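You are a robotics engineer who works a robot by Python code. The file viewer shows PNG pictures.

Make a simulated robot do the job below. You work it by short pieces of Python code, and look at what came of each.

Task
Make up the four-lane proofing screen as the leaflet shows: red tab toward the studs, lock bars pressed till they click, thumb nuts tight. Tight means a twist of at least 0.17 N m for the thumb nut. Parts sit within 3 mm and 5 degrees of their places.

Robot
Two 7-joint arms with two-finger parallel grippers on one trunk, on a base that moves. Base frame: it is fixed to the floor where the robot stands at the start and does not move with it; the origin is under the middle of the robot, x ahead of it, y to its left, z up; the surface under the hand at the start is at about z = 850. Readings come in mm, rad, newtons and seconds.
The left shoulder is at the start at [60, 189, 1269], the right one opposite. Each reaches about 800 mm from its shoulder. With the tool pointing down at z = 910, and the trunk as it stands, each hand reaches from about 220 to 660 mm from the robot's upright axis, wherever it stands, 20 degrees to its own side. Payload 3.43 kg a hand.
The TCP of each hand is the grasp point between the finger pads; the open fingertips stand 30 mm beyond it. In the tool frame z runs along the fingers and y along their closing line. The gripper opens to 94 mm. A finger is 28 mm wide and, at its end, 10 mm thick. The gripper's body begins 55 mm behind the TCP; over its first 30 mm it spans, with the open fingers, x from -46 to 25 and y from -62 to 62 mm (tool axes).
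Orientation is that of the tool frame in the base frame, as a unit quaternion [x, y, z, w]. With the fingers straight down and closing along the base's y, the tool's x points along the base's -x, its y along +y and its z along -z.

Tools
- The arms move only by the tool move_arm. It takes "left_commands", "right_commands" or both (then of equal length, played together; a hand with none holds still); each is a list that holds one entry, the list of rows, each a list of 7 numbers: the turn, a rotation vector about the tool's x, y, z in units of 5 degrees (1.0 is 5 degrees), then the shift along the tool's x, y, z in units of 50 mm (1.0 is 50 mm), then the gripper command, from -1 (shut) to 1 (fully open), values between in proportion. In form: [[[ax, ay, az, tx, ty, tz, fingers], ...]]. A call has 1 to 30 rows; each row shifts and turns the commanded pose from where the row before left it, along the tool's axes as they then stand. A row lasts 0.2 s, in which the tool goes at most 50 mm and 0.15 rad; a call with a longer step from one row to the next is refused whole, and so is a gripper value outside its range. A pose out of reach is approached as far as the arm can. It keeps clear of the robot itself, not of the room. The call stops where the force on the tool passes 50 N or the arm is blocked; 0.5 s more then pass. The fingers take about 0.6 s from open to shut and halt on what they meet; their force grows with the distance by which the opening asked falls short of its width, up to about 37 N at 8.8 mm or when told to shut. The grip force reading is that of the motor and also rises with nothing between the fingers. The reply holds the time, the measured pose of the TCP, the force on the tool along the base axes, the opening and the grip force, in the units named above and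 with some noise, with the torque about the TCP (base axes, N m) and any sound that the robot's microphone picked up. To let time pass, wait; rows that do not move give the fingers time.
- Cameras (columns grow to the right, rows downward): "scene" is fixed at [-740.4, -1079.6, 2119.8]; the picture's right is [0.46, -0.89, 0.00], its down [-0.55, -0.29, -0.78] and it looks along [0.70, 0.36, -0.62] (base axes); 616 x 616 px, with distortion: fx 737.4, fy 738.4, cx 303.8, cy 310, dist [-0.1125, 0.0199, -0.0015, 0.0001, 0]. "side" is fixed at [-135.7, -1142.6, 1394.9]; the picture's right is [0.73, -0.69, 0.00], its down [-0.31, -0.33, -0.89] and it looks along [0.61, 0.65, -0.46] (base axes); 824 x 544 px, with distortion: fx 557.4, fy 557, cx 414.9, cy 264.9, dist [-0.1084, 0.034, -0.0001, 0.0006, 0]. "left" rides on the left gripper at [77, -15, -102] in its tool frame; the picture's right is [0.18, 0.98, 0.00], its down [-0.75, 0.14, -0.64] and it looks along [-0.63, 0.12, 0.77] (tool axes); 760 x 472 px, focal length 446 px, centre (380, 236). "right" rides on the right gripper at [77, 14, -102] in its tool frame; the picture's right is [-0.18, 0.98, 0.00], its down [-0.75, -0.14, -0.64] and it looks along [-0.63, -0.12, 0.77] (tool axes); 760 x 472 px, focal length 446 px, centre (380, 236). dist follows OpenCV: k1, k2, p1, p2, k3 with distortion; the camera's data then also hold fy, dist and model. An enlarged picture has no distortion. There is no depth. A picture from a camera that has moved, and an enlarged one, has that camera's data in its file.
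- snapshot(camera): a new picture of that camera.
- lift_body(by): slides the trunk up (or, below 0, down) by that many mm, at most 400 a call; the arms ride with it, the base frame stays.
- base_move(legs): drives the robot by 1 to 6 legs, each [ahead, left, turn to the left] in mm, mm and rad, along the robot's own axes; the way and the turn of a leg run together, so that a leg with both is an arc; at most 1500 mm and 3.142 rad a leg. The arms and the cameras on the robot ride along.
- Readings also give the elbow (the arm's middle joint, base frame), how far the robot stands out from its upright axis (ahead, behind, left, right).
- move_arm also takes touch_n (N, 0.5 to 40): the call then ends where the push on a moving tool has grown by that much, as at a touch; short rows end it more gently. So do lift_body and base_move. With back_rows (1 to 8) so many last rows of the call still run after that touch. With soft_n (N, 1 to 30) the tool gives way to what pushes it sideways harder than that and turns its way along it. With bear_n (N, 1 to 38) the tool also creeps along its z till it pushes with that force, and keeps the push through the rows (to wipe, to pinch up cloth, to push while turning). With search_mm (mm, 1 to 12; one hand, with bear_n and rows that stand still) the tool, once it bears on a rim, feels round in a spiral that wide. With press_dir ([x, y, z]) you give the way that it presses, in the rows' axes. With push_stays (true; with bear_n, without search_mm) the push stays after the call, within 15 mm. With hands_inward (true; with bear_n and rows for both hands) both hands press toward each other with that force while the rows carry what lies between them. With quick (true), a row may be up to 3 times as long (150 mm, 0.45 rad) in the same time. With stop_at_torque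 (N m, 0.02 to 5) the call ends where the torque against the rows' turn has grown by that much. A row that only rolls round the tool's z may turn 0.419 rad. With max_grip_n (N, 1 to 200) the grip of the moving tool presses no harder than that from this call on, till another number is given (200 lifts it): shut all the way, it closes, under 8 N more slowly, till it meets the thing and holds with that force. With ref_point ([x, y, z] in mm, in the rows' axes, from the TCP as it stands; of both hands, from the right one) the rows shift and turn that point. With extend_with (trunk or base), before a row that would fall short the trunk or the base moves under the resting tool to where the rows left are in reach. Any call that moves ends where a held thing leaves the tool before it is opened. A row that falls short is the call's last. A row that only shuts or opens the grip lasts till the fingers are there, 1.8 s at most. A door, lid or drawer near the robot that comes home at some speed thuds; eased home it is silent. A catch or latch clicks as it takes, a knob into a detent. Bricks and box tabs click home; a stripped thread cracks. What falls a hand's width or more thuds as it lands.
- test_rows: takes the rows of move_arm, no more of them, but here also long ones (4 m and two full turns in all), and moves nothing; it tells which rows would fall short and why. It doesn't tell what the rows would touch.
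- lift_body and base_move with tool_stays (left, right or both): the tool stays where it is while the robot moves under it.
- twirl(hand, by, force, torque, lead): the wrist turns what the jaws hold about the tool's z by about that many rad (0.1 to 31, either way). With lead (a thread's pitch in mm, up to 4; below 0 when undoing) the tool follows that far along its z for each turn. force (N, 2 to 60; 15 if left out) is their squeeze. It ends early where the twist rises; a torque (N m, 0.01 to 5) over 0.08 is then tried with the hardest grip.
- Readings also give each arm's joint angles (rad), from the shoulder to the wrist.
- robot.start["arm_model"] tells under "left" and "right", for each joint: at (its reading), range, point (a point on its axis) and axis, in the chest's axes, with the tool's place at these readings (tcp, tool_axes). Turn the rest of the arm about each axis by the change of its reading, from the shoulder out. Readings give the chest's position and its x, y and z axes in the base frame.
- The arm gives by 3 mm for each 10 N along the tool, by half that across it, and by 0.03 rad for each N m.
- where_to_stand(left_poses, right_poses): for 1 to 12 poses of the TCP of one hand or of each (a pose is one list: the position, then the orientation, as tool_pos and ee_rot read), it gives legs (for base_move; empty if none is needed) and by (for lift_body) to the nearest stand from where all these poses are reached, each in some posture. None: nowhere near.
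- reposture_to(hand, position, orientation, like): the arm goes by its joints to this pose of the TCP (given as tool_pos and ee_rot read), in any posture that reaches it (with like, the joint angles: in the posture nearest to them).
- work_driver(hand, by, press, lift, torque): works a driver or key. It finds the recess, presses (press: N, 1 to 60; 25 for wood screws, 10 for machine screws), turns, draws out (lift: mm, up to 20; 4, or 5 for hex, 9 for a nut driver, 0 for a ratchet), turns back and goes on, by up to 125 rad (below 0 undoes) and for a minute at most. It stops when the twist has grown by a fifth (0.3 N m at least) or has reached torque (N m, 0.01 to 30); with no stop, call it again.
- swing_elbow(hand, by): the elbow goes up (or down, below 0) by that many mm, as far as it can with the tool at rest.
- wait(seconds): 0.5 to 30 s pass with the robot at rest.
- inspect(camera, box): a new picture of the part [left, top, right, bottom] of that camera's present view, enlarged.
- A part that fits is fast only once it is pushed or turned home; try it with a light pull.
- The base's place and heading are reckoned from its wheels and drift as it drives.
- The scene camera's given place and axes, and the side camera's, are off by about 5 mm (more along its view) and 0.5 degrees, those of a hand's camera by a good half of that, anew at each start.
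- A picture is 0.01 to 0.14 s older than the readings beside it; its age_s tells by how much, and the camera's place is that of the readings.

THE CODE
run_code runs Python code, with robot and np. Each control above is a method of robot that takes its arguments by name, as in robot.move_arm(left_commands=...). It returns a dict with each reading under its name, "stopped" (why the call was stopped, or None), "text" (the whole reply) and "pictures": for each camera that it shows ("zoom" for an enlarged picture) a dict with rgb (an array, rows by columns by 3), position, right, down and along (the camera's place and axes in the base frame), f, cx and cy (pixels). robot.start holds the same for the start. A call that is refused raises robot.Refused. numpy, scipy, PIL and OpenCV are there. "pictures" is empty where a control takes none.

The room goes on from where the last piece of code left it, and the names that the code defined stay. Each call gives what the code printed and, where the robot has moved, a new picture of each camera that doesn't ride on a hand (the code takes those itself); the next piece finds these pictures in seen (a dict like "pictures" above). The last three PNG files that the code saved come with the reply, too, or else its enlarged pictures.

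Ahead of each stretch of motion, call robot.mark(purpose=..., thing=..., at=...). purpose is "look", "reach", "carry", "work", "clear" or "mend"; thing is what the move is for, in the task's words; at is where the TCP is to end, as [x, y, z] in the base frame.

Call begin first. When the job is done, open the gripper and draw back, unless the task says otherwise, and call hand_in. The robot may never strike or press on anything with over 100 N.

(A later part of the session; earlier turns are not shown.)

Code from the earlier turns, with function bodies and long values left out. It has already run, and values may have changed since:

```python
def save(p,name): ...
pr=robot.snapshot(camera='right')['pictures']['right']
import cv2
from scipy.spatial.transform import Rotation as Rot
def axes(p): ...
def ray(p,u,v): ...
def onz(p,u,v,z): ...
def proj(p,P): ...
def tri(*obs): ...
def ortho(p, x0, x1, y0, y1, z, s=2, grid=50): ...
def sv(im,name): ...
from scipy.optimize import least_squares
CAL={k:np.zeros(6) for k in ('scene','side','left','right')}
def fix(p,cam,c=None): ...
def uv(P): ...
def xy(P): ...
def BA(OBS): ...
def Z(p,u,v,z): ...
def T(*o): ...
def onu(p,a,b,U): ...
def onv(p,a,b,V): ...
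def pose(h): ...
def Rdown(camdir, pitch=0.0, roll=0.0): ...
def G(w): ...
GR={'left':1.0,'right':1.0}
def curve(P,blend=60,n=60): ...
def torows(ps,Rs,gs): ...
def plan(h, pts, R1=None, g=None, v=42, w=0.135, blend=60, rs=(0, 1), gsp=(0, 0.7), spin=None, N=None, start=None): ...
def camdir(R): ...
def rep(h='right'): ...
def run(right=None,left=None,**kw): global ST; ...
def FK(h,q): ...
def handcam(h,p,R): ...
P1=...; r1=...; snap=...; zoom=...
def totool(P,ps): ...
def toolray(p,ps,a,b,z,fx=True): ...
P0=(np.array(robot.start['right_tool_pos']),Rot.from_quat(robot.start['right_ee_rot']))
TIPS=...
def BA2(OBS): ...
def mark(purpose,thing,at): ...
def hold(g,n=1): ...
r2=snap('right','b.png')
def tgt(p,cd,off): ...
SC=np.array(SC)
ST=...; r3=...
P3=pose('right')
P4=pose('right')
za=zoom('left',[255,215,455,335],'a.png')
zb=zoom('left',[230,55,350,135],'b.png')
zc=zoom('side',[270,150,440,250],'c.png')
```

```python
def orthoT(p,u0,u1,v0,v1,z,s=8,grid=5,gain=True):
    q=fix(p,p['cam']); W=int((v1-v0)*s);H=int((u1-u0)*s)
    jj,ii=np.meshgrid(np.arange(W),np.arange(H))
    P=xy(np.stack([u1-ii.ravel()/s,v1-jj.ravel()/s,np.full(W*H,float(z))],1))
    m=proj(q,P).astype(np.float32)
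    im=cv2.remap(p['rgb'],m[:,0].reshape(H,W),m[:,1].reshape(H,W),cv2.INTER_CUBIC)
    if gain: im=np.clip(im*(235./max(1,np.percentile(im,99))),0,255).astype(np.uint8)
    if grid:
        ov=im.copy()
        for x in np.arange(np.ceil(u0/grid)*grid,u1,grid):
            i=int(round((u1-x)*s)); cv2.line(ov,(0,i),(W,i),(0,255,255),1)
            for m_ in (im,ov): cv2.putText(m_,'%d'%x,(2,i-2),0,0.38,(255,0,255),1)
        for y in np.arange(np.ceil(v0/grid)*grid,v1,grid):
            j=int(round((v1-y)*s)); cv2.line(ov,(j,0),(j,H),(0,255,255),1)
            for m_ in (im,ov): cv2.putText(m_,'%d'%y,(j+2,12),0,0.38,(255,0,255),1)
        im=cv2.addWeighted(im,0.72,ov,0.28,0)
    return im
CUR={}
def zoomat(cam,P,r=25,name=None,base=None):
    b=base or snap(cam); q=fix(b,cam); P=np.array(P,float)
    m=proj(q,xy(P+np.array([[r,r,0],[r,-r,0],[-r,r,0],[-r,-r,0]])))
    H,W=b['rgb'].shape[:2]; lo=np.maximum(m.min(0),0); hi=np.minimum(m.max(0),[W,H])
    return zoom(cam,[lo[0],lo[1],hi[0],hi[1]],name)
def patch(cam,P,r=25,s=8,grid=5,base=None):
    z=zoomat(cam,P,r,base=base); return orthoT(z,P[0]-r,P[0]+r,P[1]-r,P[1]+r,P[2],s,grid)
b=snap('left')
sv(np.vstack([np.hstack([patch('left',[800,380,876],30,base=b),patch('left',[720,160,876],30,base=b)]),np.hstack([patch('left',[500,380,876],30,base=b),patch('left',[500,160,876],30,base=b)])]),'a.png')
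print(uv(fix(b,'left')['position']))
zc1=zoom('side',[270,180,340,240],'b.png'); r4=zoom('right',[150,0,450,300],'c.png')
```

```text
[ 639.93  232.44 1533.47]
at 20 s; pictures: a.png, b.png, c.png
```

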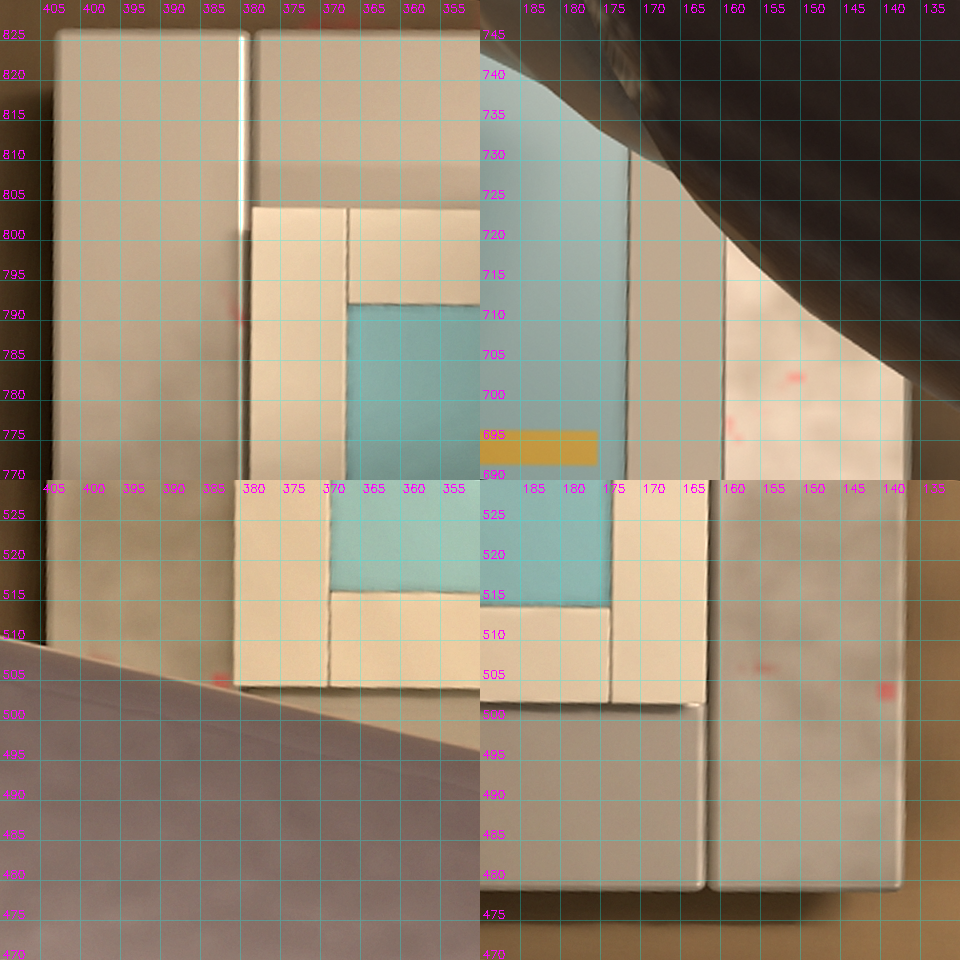

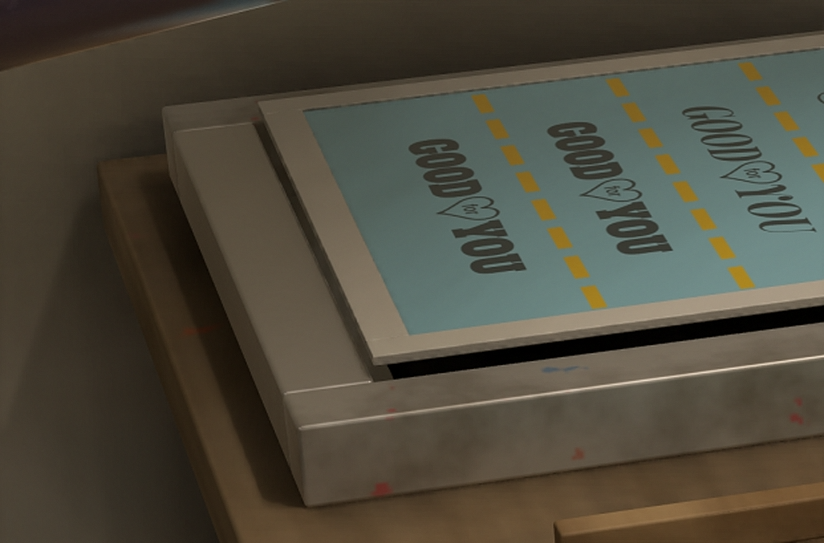

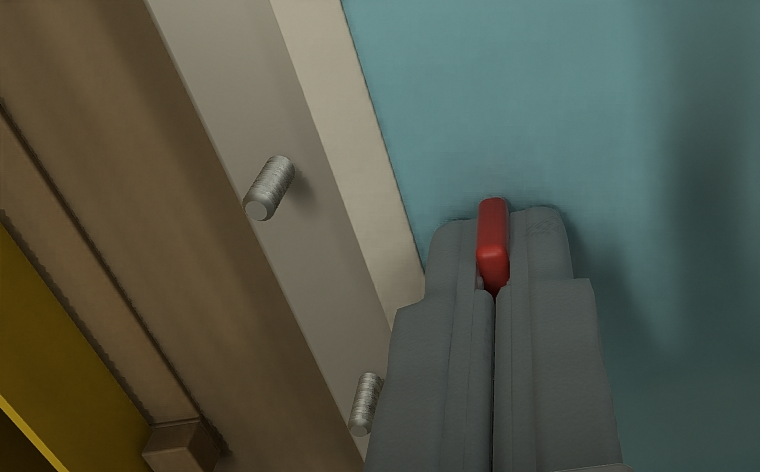

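```python
def rel(d,yaw=0.,n=1,g=None,h='right',tilt=(0,0)):
    p0,R0=pose(h); g=GR[h] if g is None else g
    f=np.linspace(0,1,n+1); rv=np.radians(xy([tilt[0],tilt[1],yaw]))
    return torows([p0+xy(d)*x for x in f],[Rot.from_rotvec(rv*x)*R0 for x in f],[g]*(n+1))
run(rel([-0.6,1.1,-4],0.3,2),touch_n=4)
b=snap('left')
sv(np.vstack([np.hstack([patch('left',[800,380,874],30,base=b),patch('left',[720,160,874],30,base=b)]),np.hstack([patch('left',[500,380,874],30,base=b),patch('left',[500,160,874],30,base=b)])]),'a.png')
```

```text
right uvz [766.21 271.03 906.  ] cam 269.90 lean [ 0.13 -0.22] F [-0.34 -0.47 -0.9 ] Tq [-0.03  0.01 -0.03] w 4.8 gf 37.1 stop None t 21.1
    right joints allow a turn about the tool's z of: [3.491, -2.269]
at 21 s; pictures: scene, side, a.png
```

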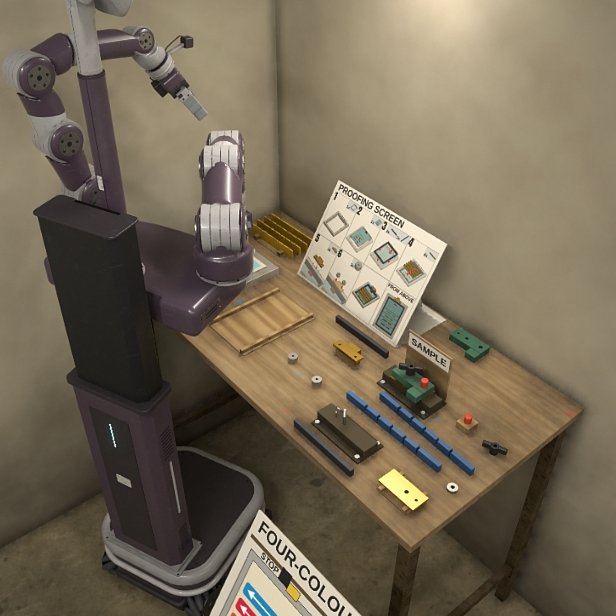

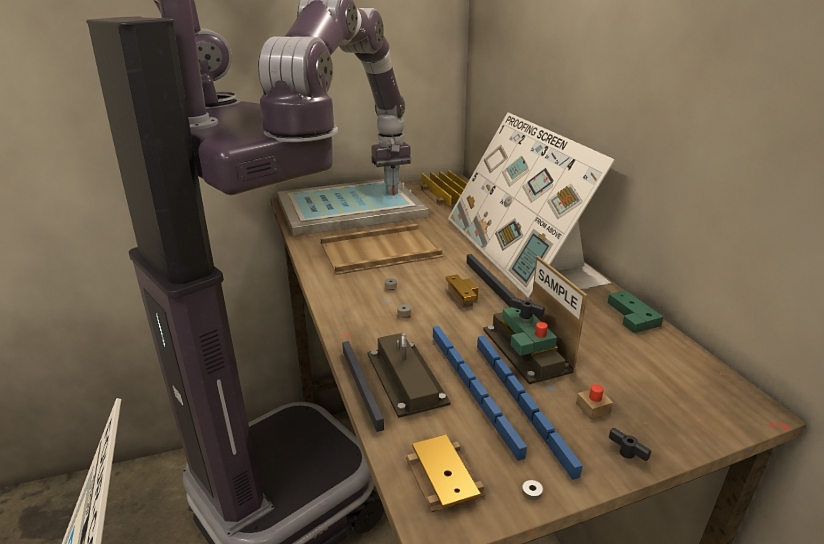

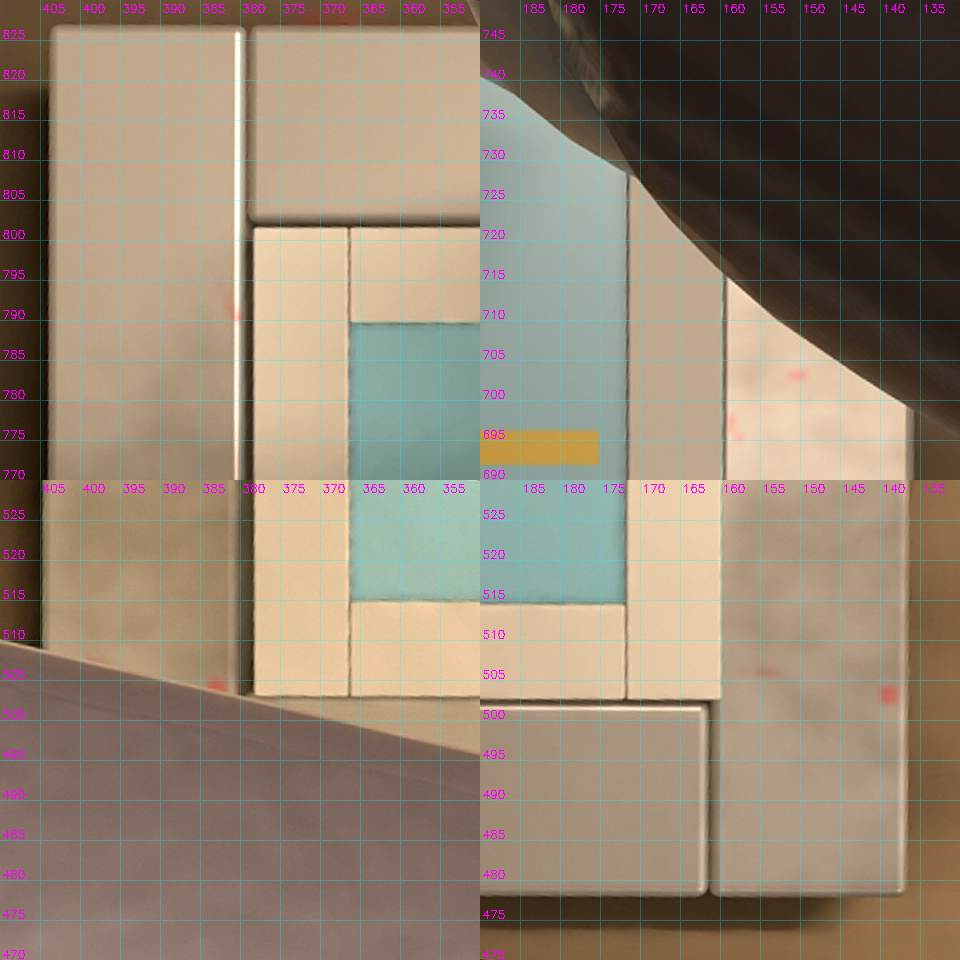

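```python
run(rel([0,0.7,0],-0.22,1))
def four(z,name='a.png'):
    b=snap('left')
    sv(np.vstack([np.hstack([patch('left',[800,380,z],30,base=b),patch('left',[700,160,z],30,base=b)]),np.hstack([patch('left',[515,380,z],30,base=b),patch('left',[500,160,z],30,base=b)])]),name)
four(874); zc=zoom('side',[270,170,440,240],'b.png')
```

```text
right uvz [766.16 270.9  906.1 ] cam 269.90 lean [ 0.03 -0.16] F [ 0.42  0.29 -0.3 ] Tq [-0.04  0.07 -0.02] w 4.8 gf 37.2 stop None t 21.4
    right joints allow a turn about the tool's z of: [3.491, -2.269]
at 21 s; pictures: scene, side, a.png, b.png
```

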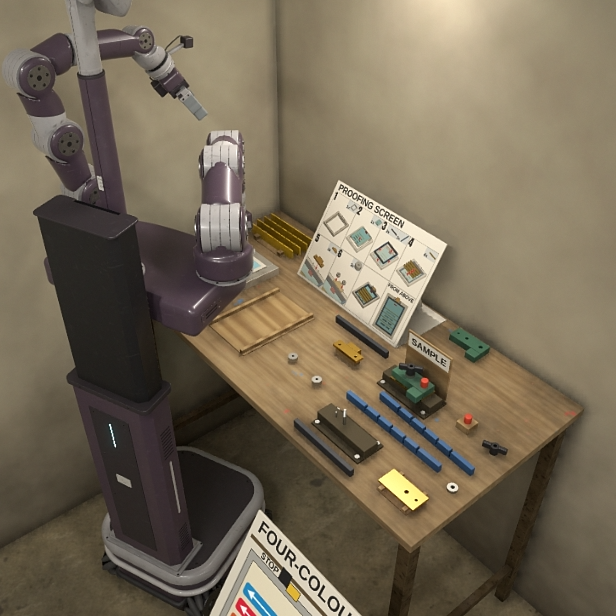

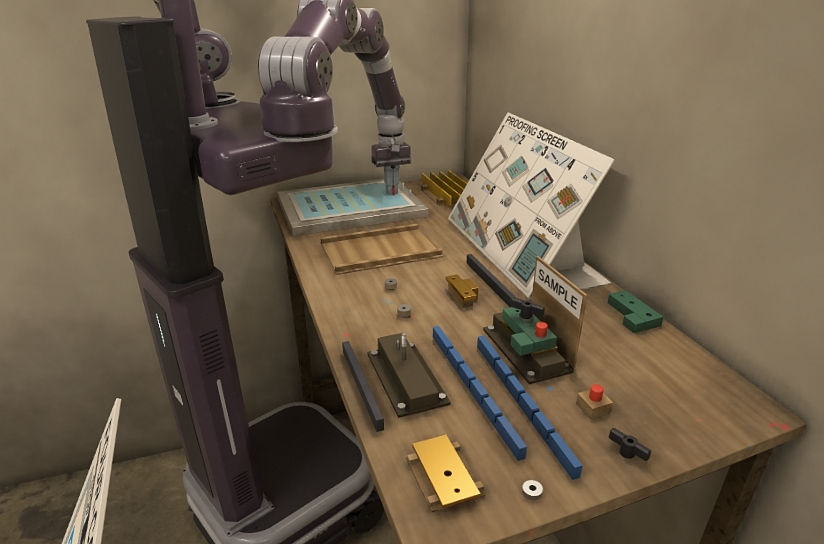

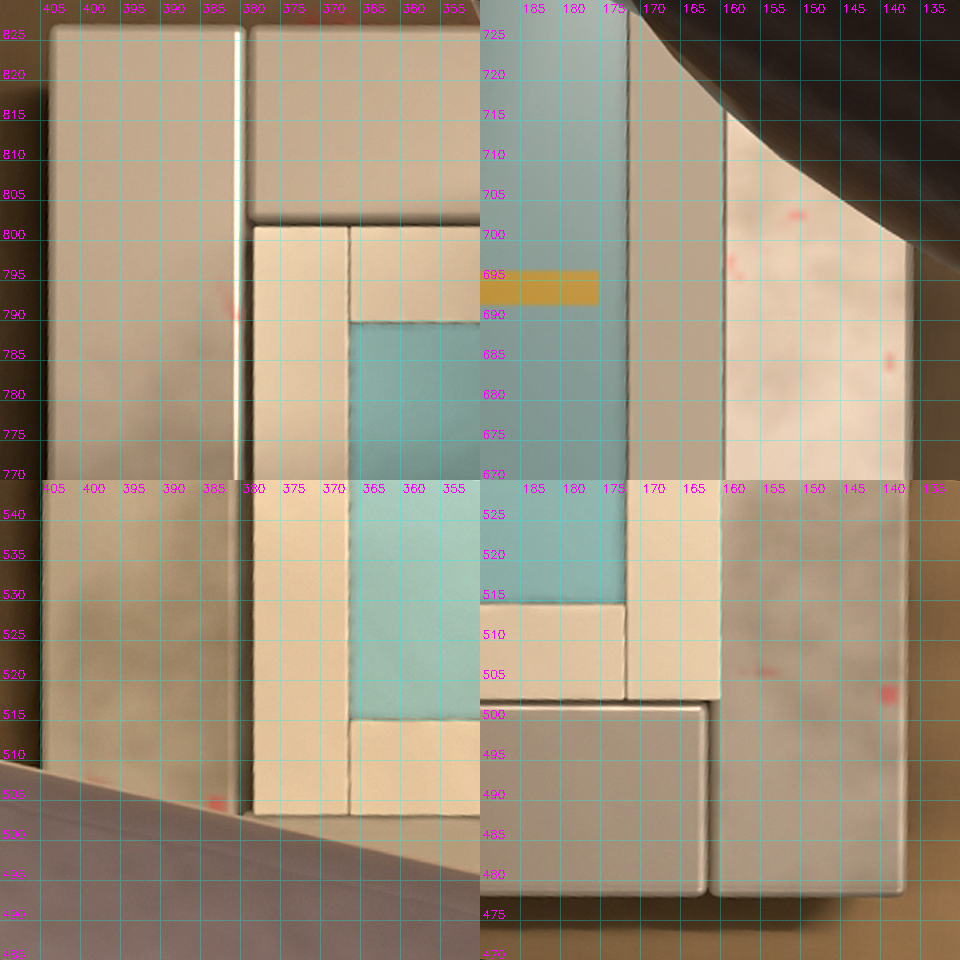

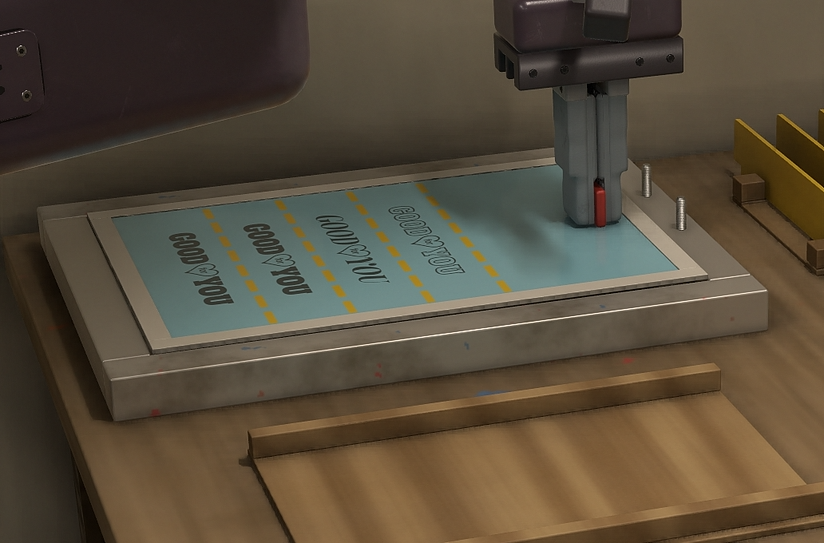

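```python
run(rel([0,0.5,-0.6],-0.12,1)+hold(-1,2))
four(874); zc=zoom('side',[270,170,440,240],'b.png')
```

```text
right uvz [766.97 270.26 907.3 ] cam 269.74 lean [ 0.25 -0.03] F [ 0.54  0.01 -1.4 ] Tq [-0.04 -0.08  0.01] w 4.8 gf 37.1 stop None t 22.1
    right joints allow a turn about the tool's z of: [3.491, -2.269]
at 22 s; pictures: scene, side, a.png, b.png
```

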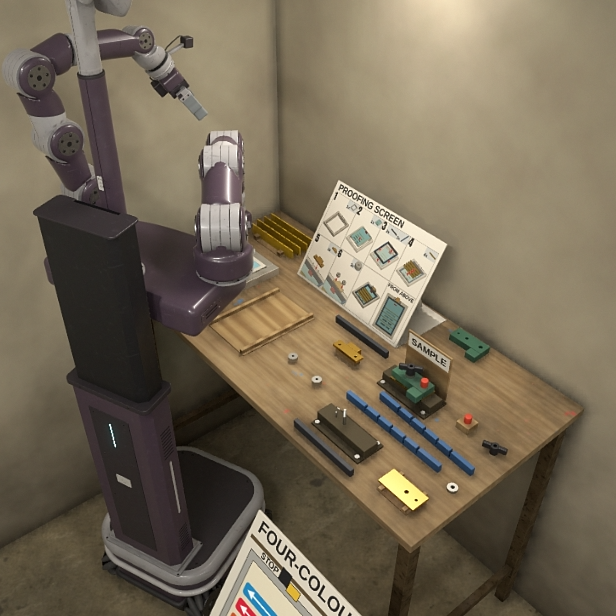

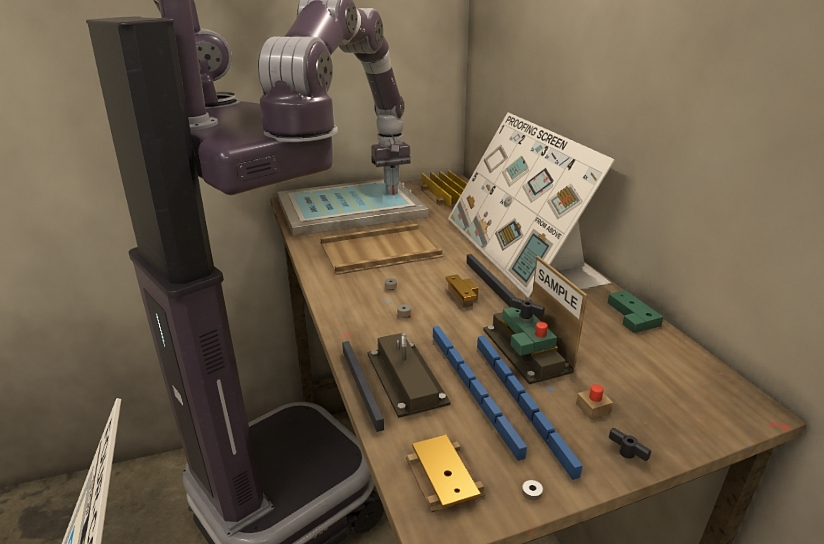

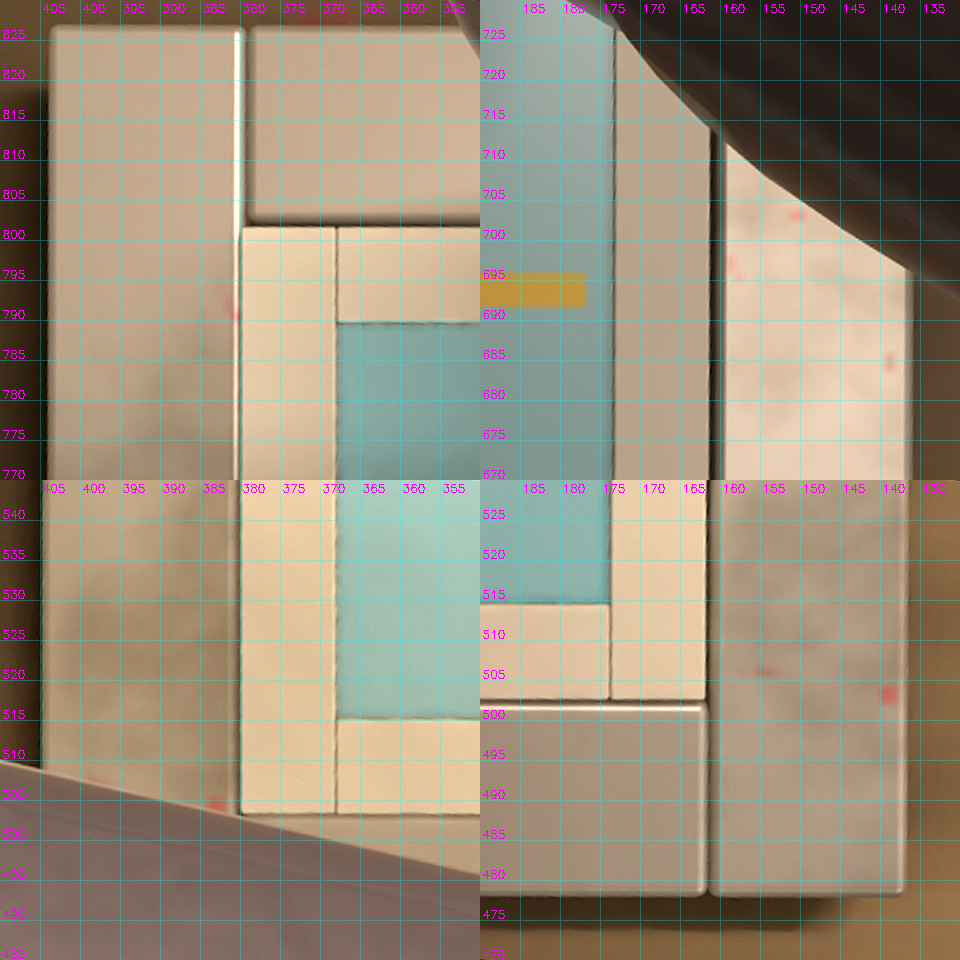

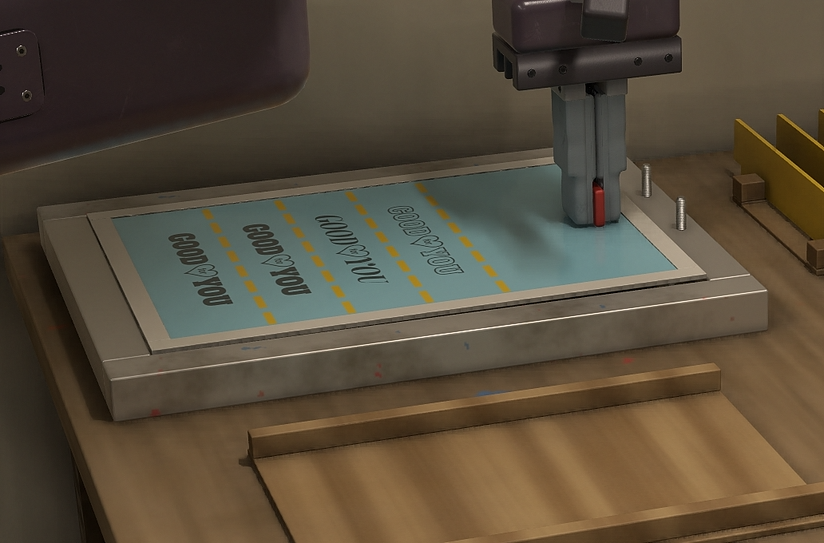

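```python
run(rel([0,-0.8,-0.5],-0.15,1)+hold(-1,1)+rel([0,0,-5],0,3),touch_n=3)
four(874); zc=zoom('side',[270,170,440,240],'b.png')
```

```text
right uvz [766.49 271.15 900.7 ] cam 269.49 lean [-0.03  0.16] F [ 0.04 -0.85 -0.8 ] Tq [-0.02 -0.05  0.12] w 4.8 gf 37.1 stop None t 23.6
    right joints allow a turn about the tool's z of: [3.491, -2.269]
at 24 s; pictures: scene, side, a.png, b.png
```

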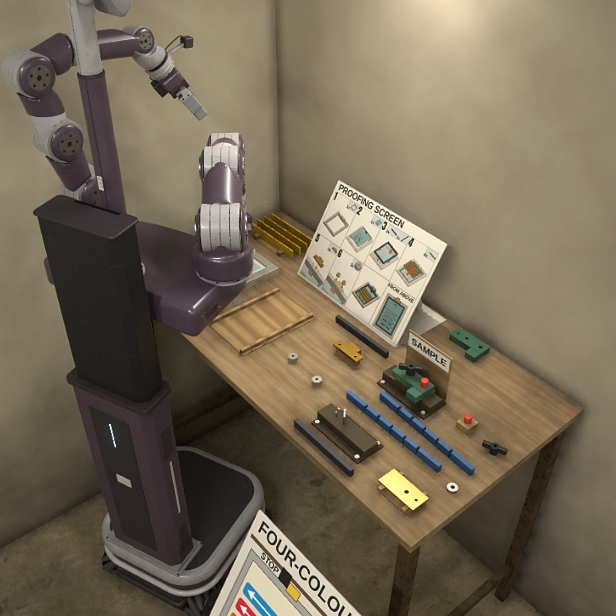

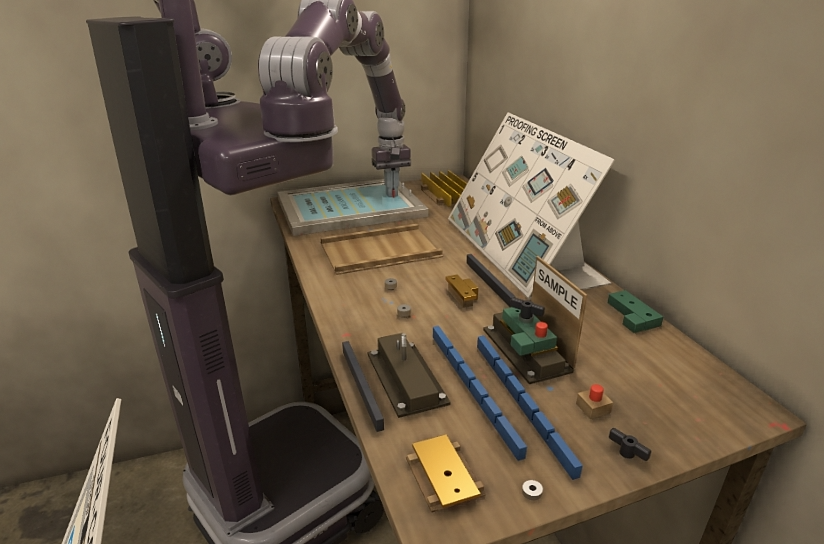

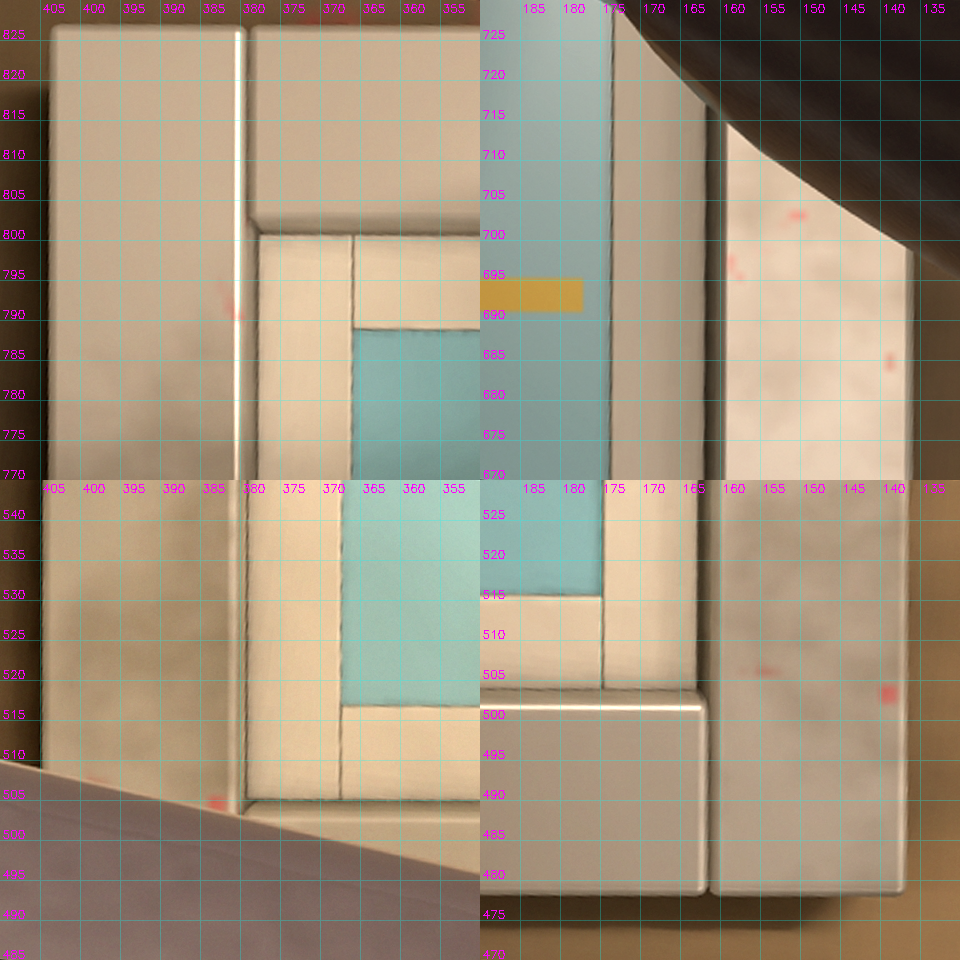

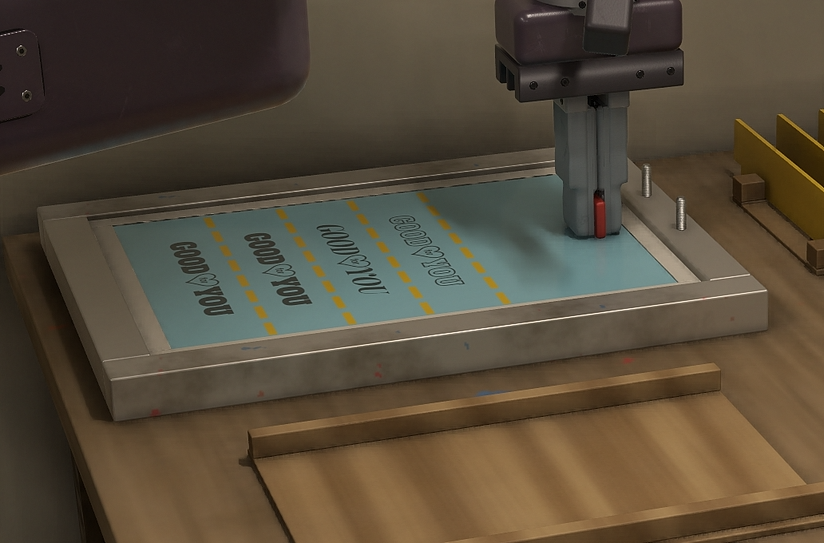

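```python
run(rel([0,0,-12],0.12,3)+rel([0,0,-7],0,5),touch_n=3)
zc=zoom('side',[270,170,440,240],'b.png'); za=zoom('left',[230,55,470,320],'a.png')
```

```text
right uvz [766.62 271.09 887.1 ] cam 269.59 lean [-0.1   0.06] F [ 0.1 -0.5  0. ] Tq [-0.11  0.1   0.12] w 4.8 gf 37.1 stop stopped in row 7 (right hand): the force on the tool changed by as much as was asked; the commanded pose now lies on the row's line, as far along as the tool got t 25.6
    right joints allow a turn about the tool's z of: [3.491, -2.269] | stopped in row 7 (right hand): the force on the tool changed by as much as was asked; the commanded pose now lies on the row's line, as far along as the tool got
at 26 s; pictures: scene, side, b.png, a.png
```

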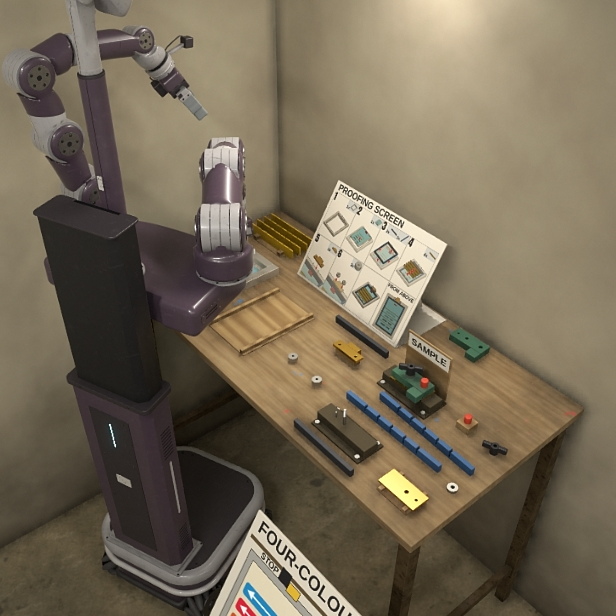

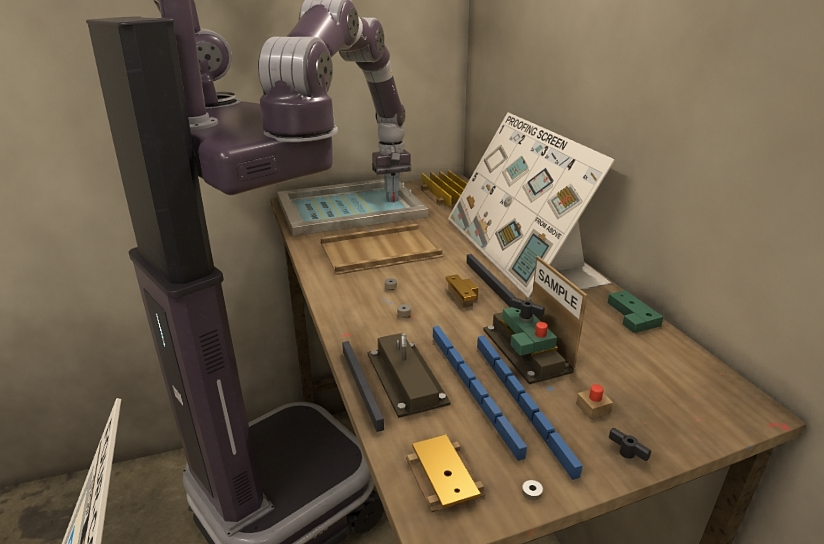

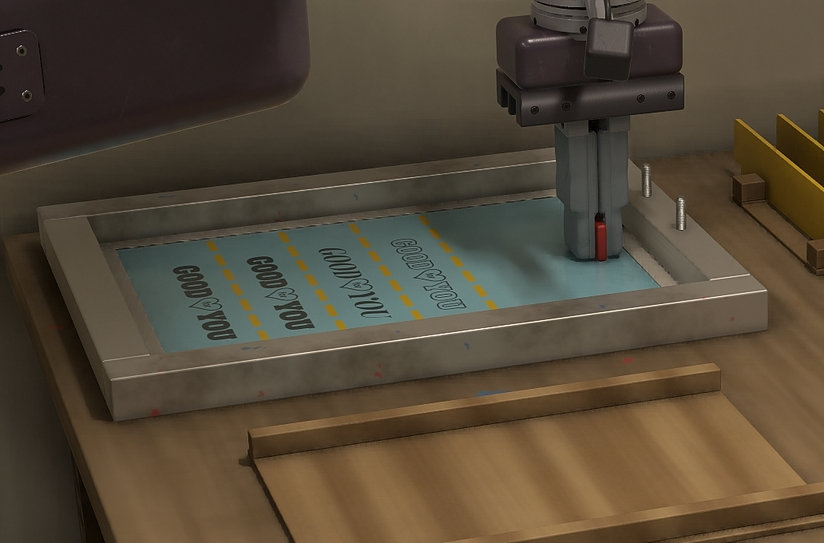

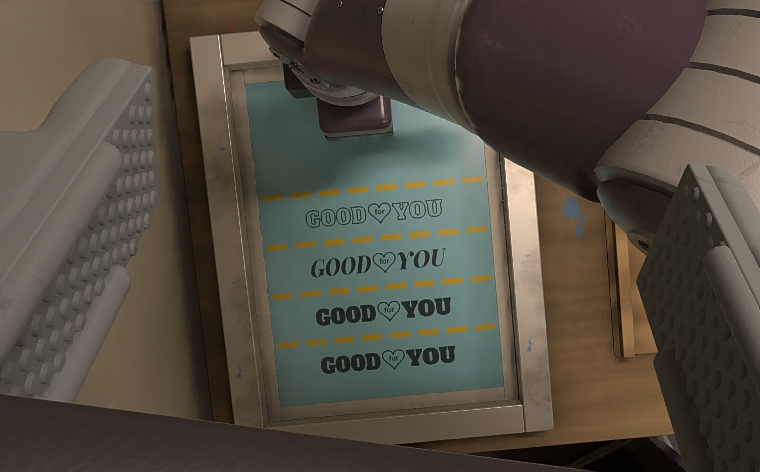

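```python
ms=[(pr,P0),(r1,P1),(r3,P3),(r4,P4),(snap('right'),pose('right'))]
MP=np.array([ps[1].inv().apply(p['position']-ps[0]) for p,ps in ms]); print(MP)
MA=np.array([ps[1].inv().apply(axes(p)) for p,ps in ms]); print(MA.std(0).max())
MP=MP.mean(0); MA=Rot.from_matrix(MA.mean(0)).as_matrix()
def reading(h): return np.array(ST[h+'_tool_pos'],float),Rot.from_quat(ST[h+'_ee_rot'])
EST={'right':(xy([766.5,270.9,887.0]),Rdown(269.45)),'left':reading('left')}
def pose(h): return EST[h]
def integ(ps,rows,sub=1):
    p,R=ps; out=[(p,R)]
    for r in rows:
        r=np.array(r)
        for k in range(1,sub+1): out.append((p+R.apply(r[3:6]*50*k/sub),R*Rot.from_rotvec(np.radians(r[:3]*5*k/sub))))
        p,R=out[-1]
    return out
def blendest(h,ps,k=0.3):
    m=reading(h); EST[h]=(ps[0]+k*(m[0]-ps[0]),Rot.from_rotvec(k*(m[1]*ps[1].inv()).as_rotvec())*ps[1])
def rep(h='right'):
    p,R=reading(h); print(h,'read',uv(p),'cam %.2f'%camdir(R),'lean',np.degrees(uv(R.apply([0,0,1]))[:2]),'| est',uv(EST[h][0]),'%.2f'%camdir(EST[h][1]),'| F',uv(ST[h+'_wrist_force']),'Tq',uv(ST[h+'_torque']),'w',ST[h+'_width'],'gf',ST[h+'_gripper_force'],'t',ST['clock'])
    ex=[l for l in ST['text'].split('\n') if not l.startswith(('left_','right_','clock','trunk','robot x','stands','chest','right joints allow','left joints allow'))]
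    if ex: print('   ',' | '.join(ex))
def run(right=None,left=None,k=None,**kw):
    global ST
    n=len(right or left)
    for i in range(0,n,30):
        a={h+'_commands':[r[i:i+30]] for h,r in (('right',right),('left',left)) if r}
        ST=robot.move_arm(**a,**kw)
        for h,r in (('right',right),('left',left)):
            if not r: continue
            r=r[i:i+30]; path=integ(EST[h],r,10); GR[h]=r[-1][6]; m=reading(h); ps=path[-1]
            moved=sum(np.linalg.norm(x[3:6]) for x in r)*50
            if ST['stopped']:
                j=int(np.argmin([np.linalg.norm(q[0]-m[0])+100*(q[1].inv()*m[1]).magnitude() for q in path])); ps=path[j]; GR[h]=r[min(len(r)-1,j//10)][6]
            kk=k if k is not None else (0.5 if moved>150 else 0.25 if moved>2 else 0)
            if np.linalg.norm(ST[h+'_wrist_force'])>3.5 and k is None: kk=0
            blendest(h,ps,kk)
        if ST['stopped']: break
    if right: rep('right')
    if left: rep('left')
    return not ST['stopped']
def _own(p,cam):
    p['cam']=cam
    if cam=='right':
        ps=EST['right']; p['position']=ps[0]+ps[1].apply(MP); p['right'],p['down'],p['along']=ps[1].apply(MA); p['ps']=ps
    return p
def snap(h,name=None):
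    p=_own(robot.snapshot(camera=h)['pictures'][h],h)
    if name: save(p,name)
    return p
def zoom(cam,box,name=None):
    p=_own(robot.inspect(camera=cam,box=[float(b) for b in box])['pictures']['zoom'],cam)
    if name: save(p,name)
    return p
def ok(rows):
    if len(rows)<=30: t=robot.test_rows(right_commands=[rows])['text']
    else:
        P=integ(EST['right'],rows); idx=np.unique(np.linspace(0,len(rows),31).round().astype(int))
        t=robot.test_rows(right_commands=[torows([P[i][0] for i in idx],[P[i][1] for i in idx],[rows[max(0,i-1)][6] for i in idx])])['text']
    print(len(rows),'rows:',t); return 'every row' in t
mark('clear','screen',[766.5,271,887])
run(hold(G(16)))
rows=plan('right',[[766.5,271,965],[775,-170,975],[631,-470,960],[631.5,-522,945]],Rdown(90),G(36),blend=[45,150,40],rs=(.06,.97),gsp=(.08,.5),spin=-1,w=.145,v=46)
if ok(rows):
    mark('reach','blue lock bar',[631.5,-522,892]); run(rows)
    r5=snap('right','a.png'); zc=zoom('side',[400,290,580,480],'b.png'); za=zoom('left',[230,45,470,320],'c.png')
```

```text
[[  78.02   15.   -103.99]
 [  78.14   14.56 -103.51]
 [  78.48   14.75 -101.69]
 [  77.18   16.52 -102.29]
 [  77.47   14.74 -102.06]]
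0.0011887796717157573
right read [766.02 269.43 886.2 ] cam 269.59 lean [-0.1   0.06] | est [766.5 270.9 887. ] 269.45 | F [ 0.39 -0.92  0.3 ] Tq [ 0.02 -0.03 -0.01] w 15.8 gf 0.2 t 26.4
25 rows: every row is in reach
right read [ 633.71 -525.25  944.1 ] cam 90.00 lean [0.03 0.25] | est [ 632.6  -523.62  944.55] 90.00 | F [-0.04  0.85  0.2 ] Tq [-0.02 -0.01  0.02] w 34.8 gf 0.1 t 32.6
at 33 s; pictures: scene, side, a.png, b.png, c.png
```

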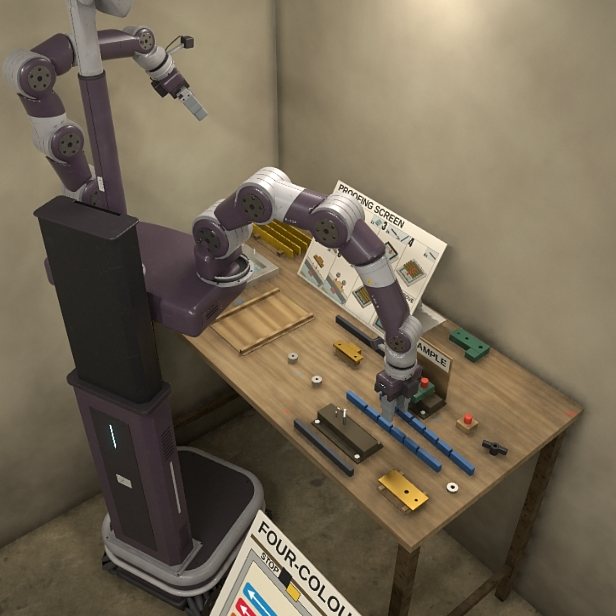

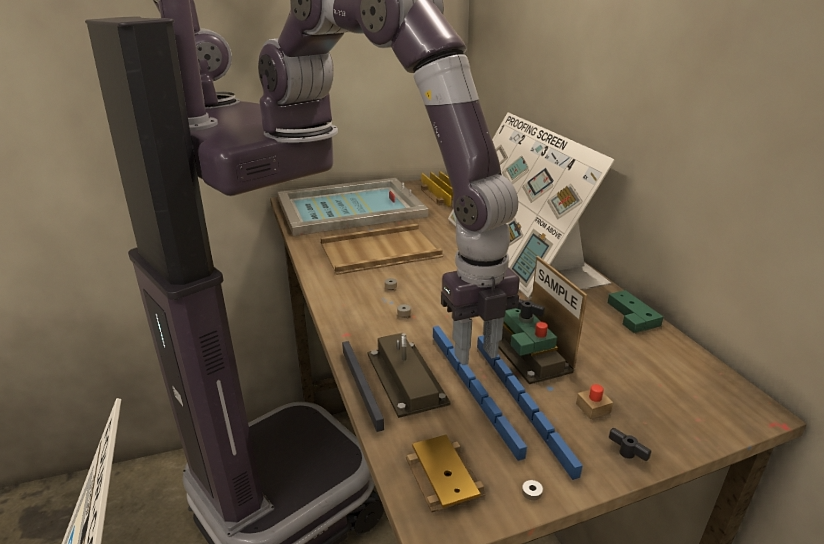

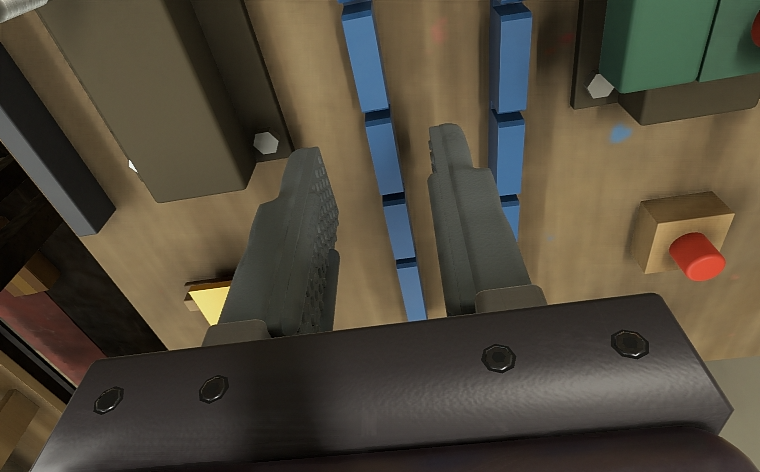

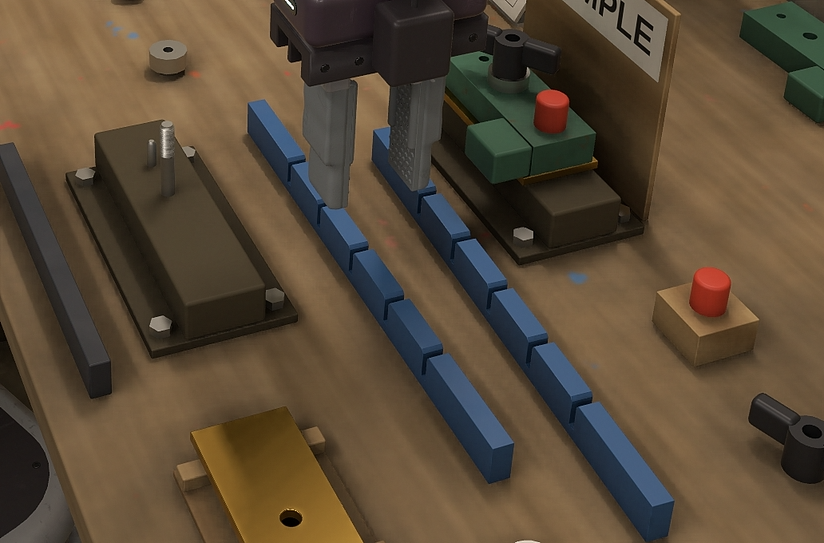

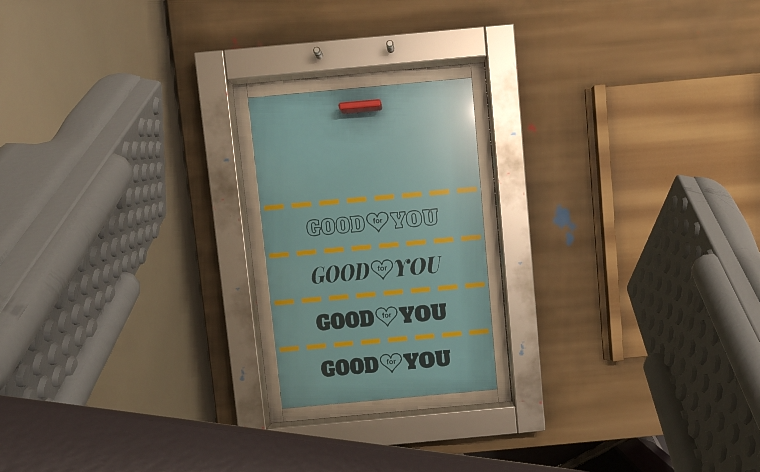

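```python
MP0=np.array([77.2,14.5,-102.2])
def cam2tool(p):
    R=Rot.from_matrix(axes(p).T@MA); return np.array(p['position'])-R.apply(MP0),R
for p in (pr,r1,r2,r3,r4,ms[-1][0],robot.snapshot(camera='right')['pictures']['right'],robot.snapshot(camera='right')['pictures']['right']):
    a,R=cam2tool(p); print(uv(a),'%.2f'%camdir(R),np.degrees(uv(R.apply([0,0,1]))[:2]))
print(MA.tolist()); print(ST['robot x, y, heading'],ST['chest position'],ST['chest axes'])
zr=zoom('right',[250,0,560,330])
sv(orthoT(zr,600,710,-640,-465,870,s=6,grid=10),'a.png')
```

```text
[ 414.45 -366.67 1085.56] 202.97 [-0.12  0.06]
[523.51  -7.38 949.58] 90.21 [0.11 0.29]
[523.15  -2.18 946.01] 89.33 [-0.07  0.01]
[764.17 254.05 945.7 ] 269.32 [ 0.2  -0.04]
[764.59 269.24 911.96] 269.47 [0.17 0.01]
[766.49 270.91 887.04] 269.53 [-0.07  0.12]
[ 632.85 -524.15  943.72] 89.94 [0.21 0.39]
[ 632.85 -524.15  943.72] 89.94 [0.21 0.39]
[[-0.18330857056358918, 0.9830552331084511, 0.000613690493929675], [-0.753296929978564, -0.14006479562403207, -0.642592863570448], [-0.6316183208574652, -0.11825507044049655, 0.7662075665720804]]
[328.7, -105.5, -0.009] [331.2, -108.3, 1268.5] [[1.0, -0.0093, 0.0003], [0.0093, 1.0, 0.0014], [-0.0003, -0.0014, 1.0]]
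at 33 s; pictures: a.png
```

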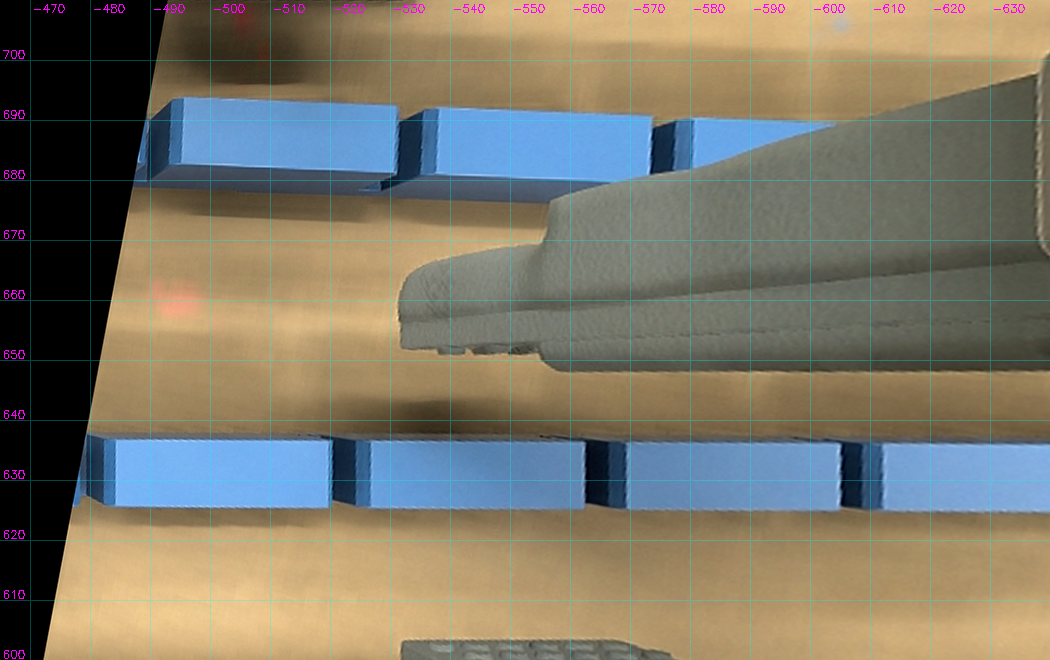

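```python
MP=MP0.copy()
I0=(np.zeros(3),Rot.identity())
def inmount(p):
    q=dict(p); q['position']=MP; q['right'],q['down'],q['along']=MA; return q
TR=[t for t in TIPS if t[0]['cam']=='right']
def resf(x):
    r=[]
    for p,ps,w,sx,sy,u,v in TR: r+=list((proj(fix(inmount(p),'right',x[:6]),[sx*x[6],sy*(w/2+x[7]),30])[0]-[u,v])/1.5)
    return np.r_[r,x[:3]/3,(x[3:6]-[.1,.06,-.07])/.15,(x[6]-14)/.3,(x[7]-.7)/.5]
s=least_squares(resf,np.r_[CAL['right'],14,.7]); print(CAL['right'],s.x,s.fun)
CAL['right']=s.x[:6]
def meas():
    a=reading('right'); b=cam2tool(robot.snapshot(camera='right')['pictures']['right'])
    return (a[0]+b[0])/2,Rot.from_rotvec(0.6*(b[1]*a[1].inv()).as_rotvec())*a[1]
def blendest(h,ps,k=0.3):
    m=meas() if h=='right' else reading(h); EST[h]=(ps[0]+k*(m[0]-ps[0]),Rot.from_rotvec(k*(m[1]*ps[1].inv()).as_rotvec())*ps[1])
blendest('right',EST['right'],.5); rep()
zr=zoom('right',[250,0,560,330])
sv(orthoT(zr,600,710,-640,-465,870,s=6,grid=10),'a.png')
zs=zoom('side',[435,310,525,380],'b.png'); zt=zoom('scene',[365,385,425,445],'c.png')
```

```text
[-0.47 -3.87 -0.08  0.18  0.06 -0.1 ] [ 0.02 -3.52 -0.57  0.1   0.08 -0.06 13.81  0.51] [-0.23 -0.82  0.27  0.6  -0.17  1.09 -0.02 -0.01  0.6  -0.4  -0.13 -0.66 -0.44  0.33  0.01 -1.17 -0.19 -0.01  0.12  0.03 -0.62 -0.39]
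right read [ 633.71 -525.25  944.1 ] cam 90.00 lean [0.03 0.25] | est [ 632.94 -524.16  944.23] 89.98 | F [-0.04  0.85  0.2 ] Tq [-0.02 -0.01  0.02] w 34.8 gf 0.1 t 32.6
at 33 s; pictures: a.png, b.png, c.png
```

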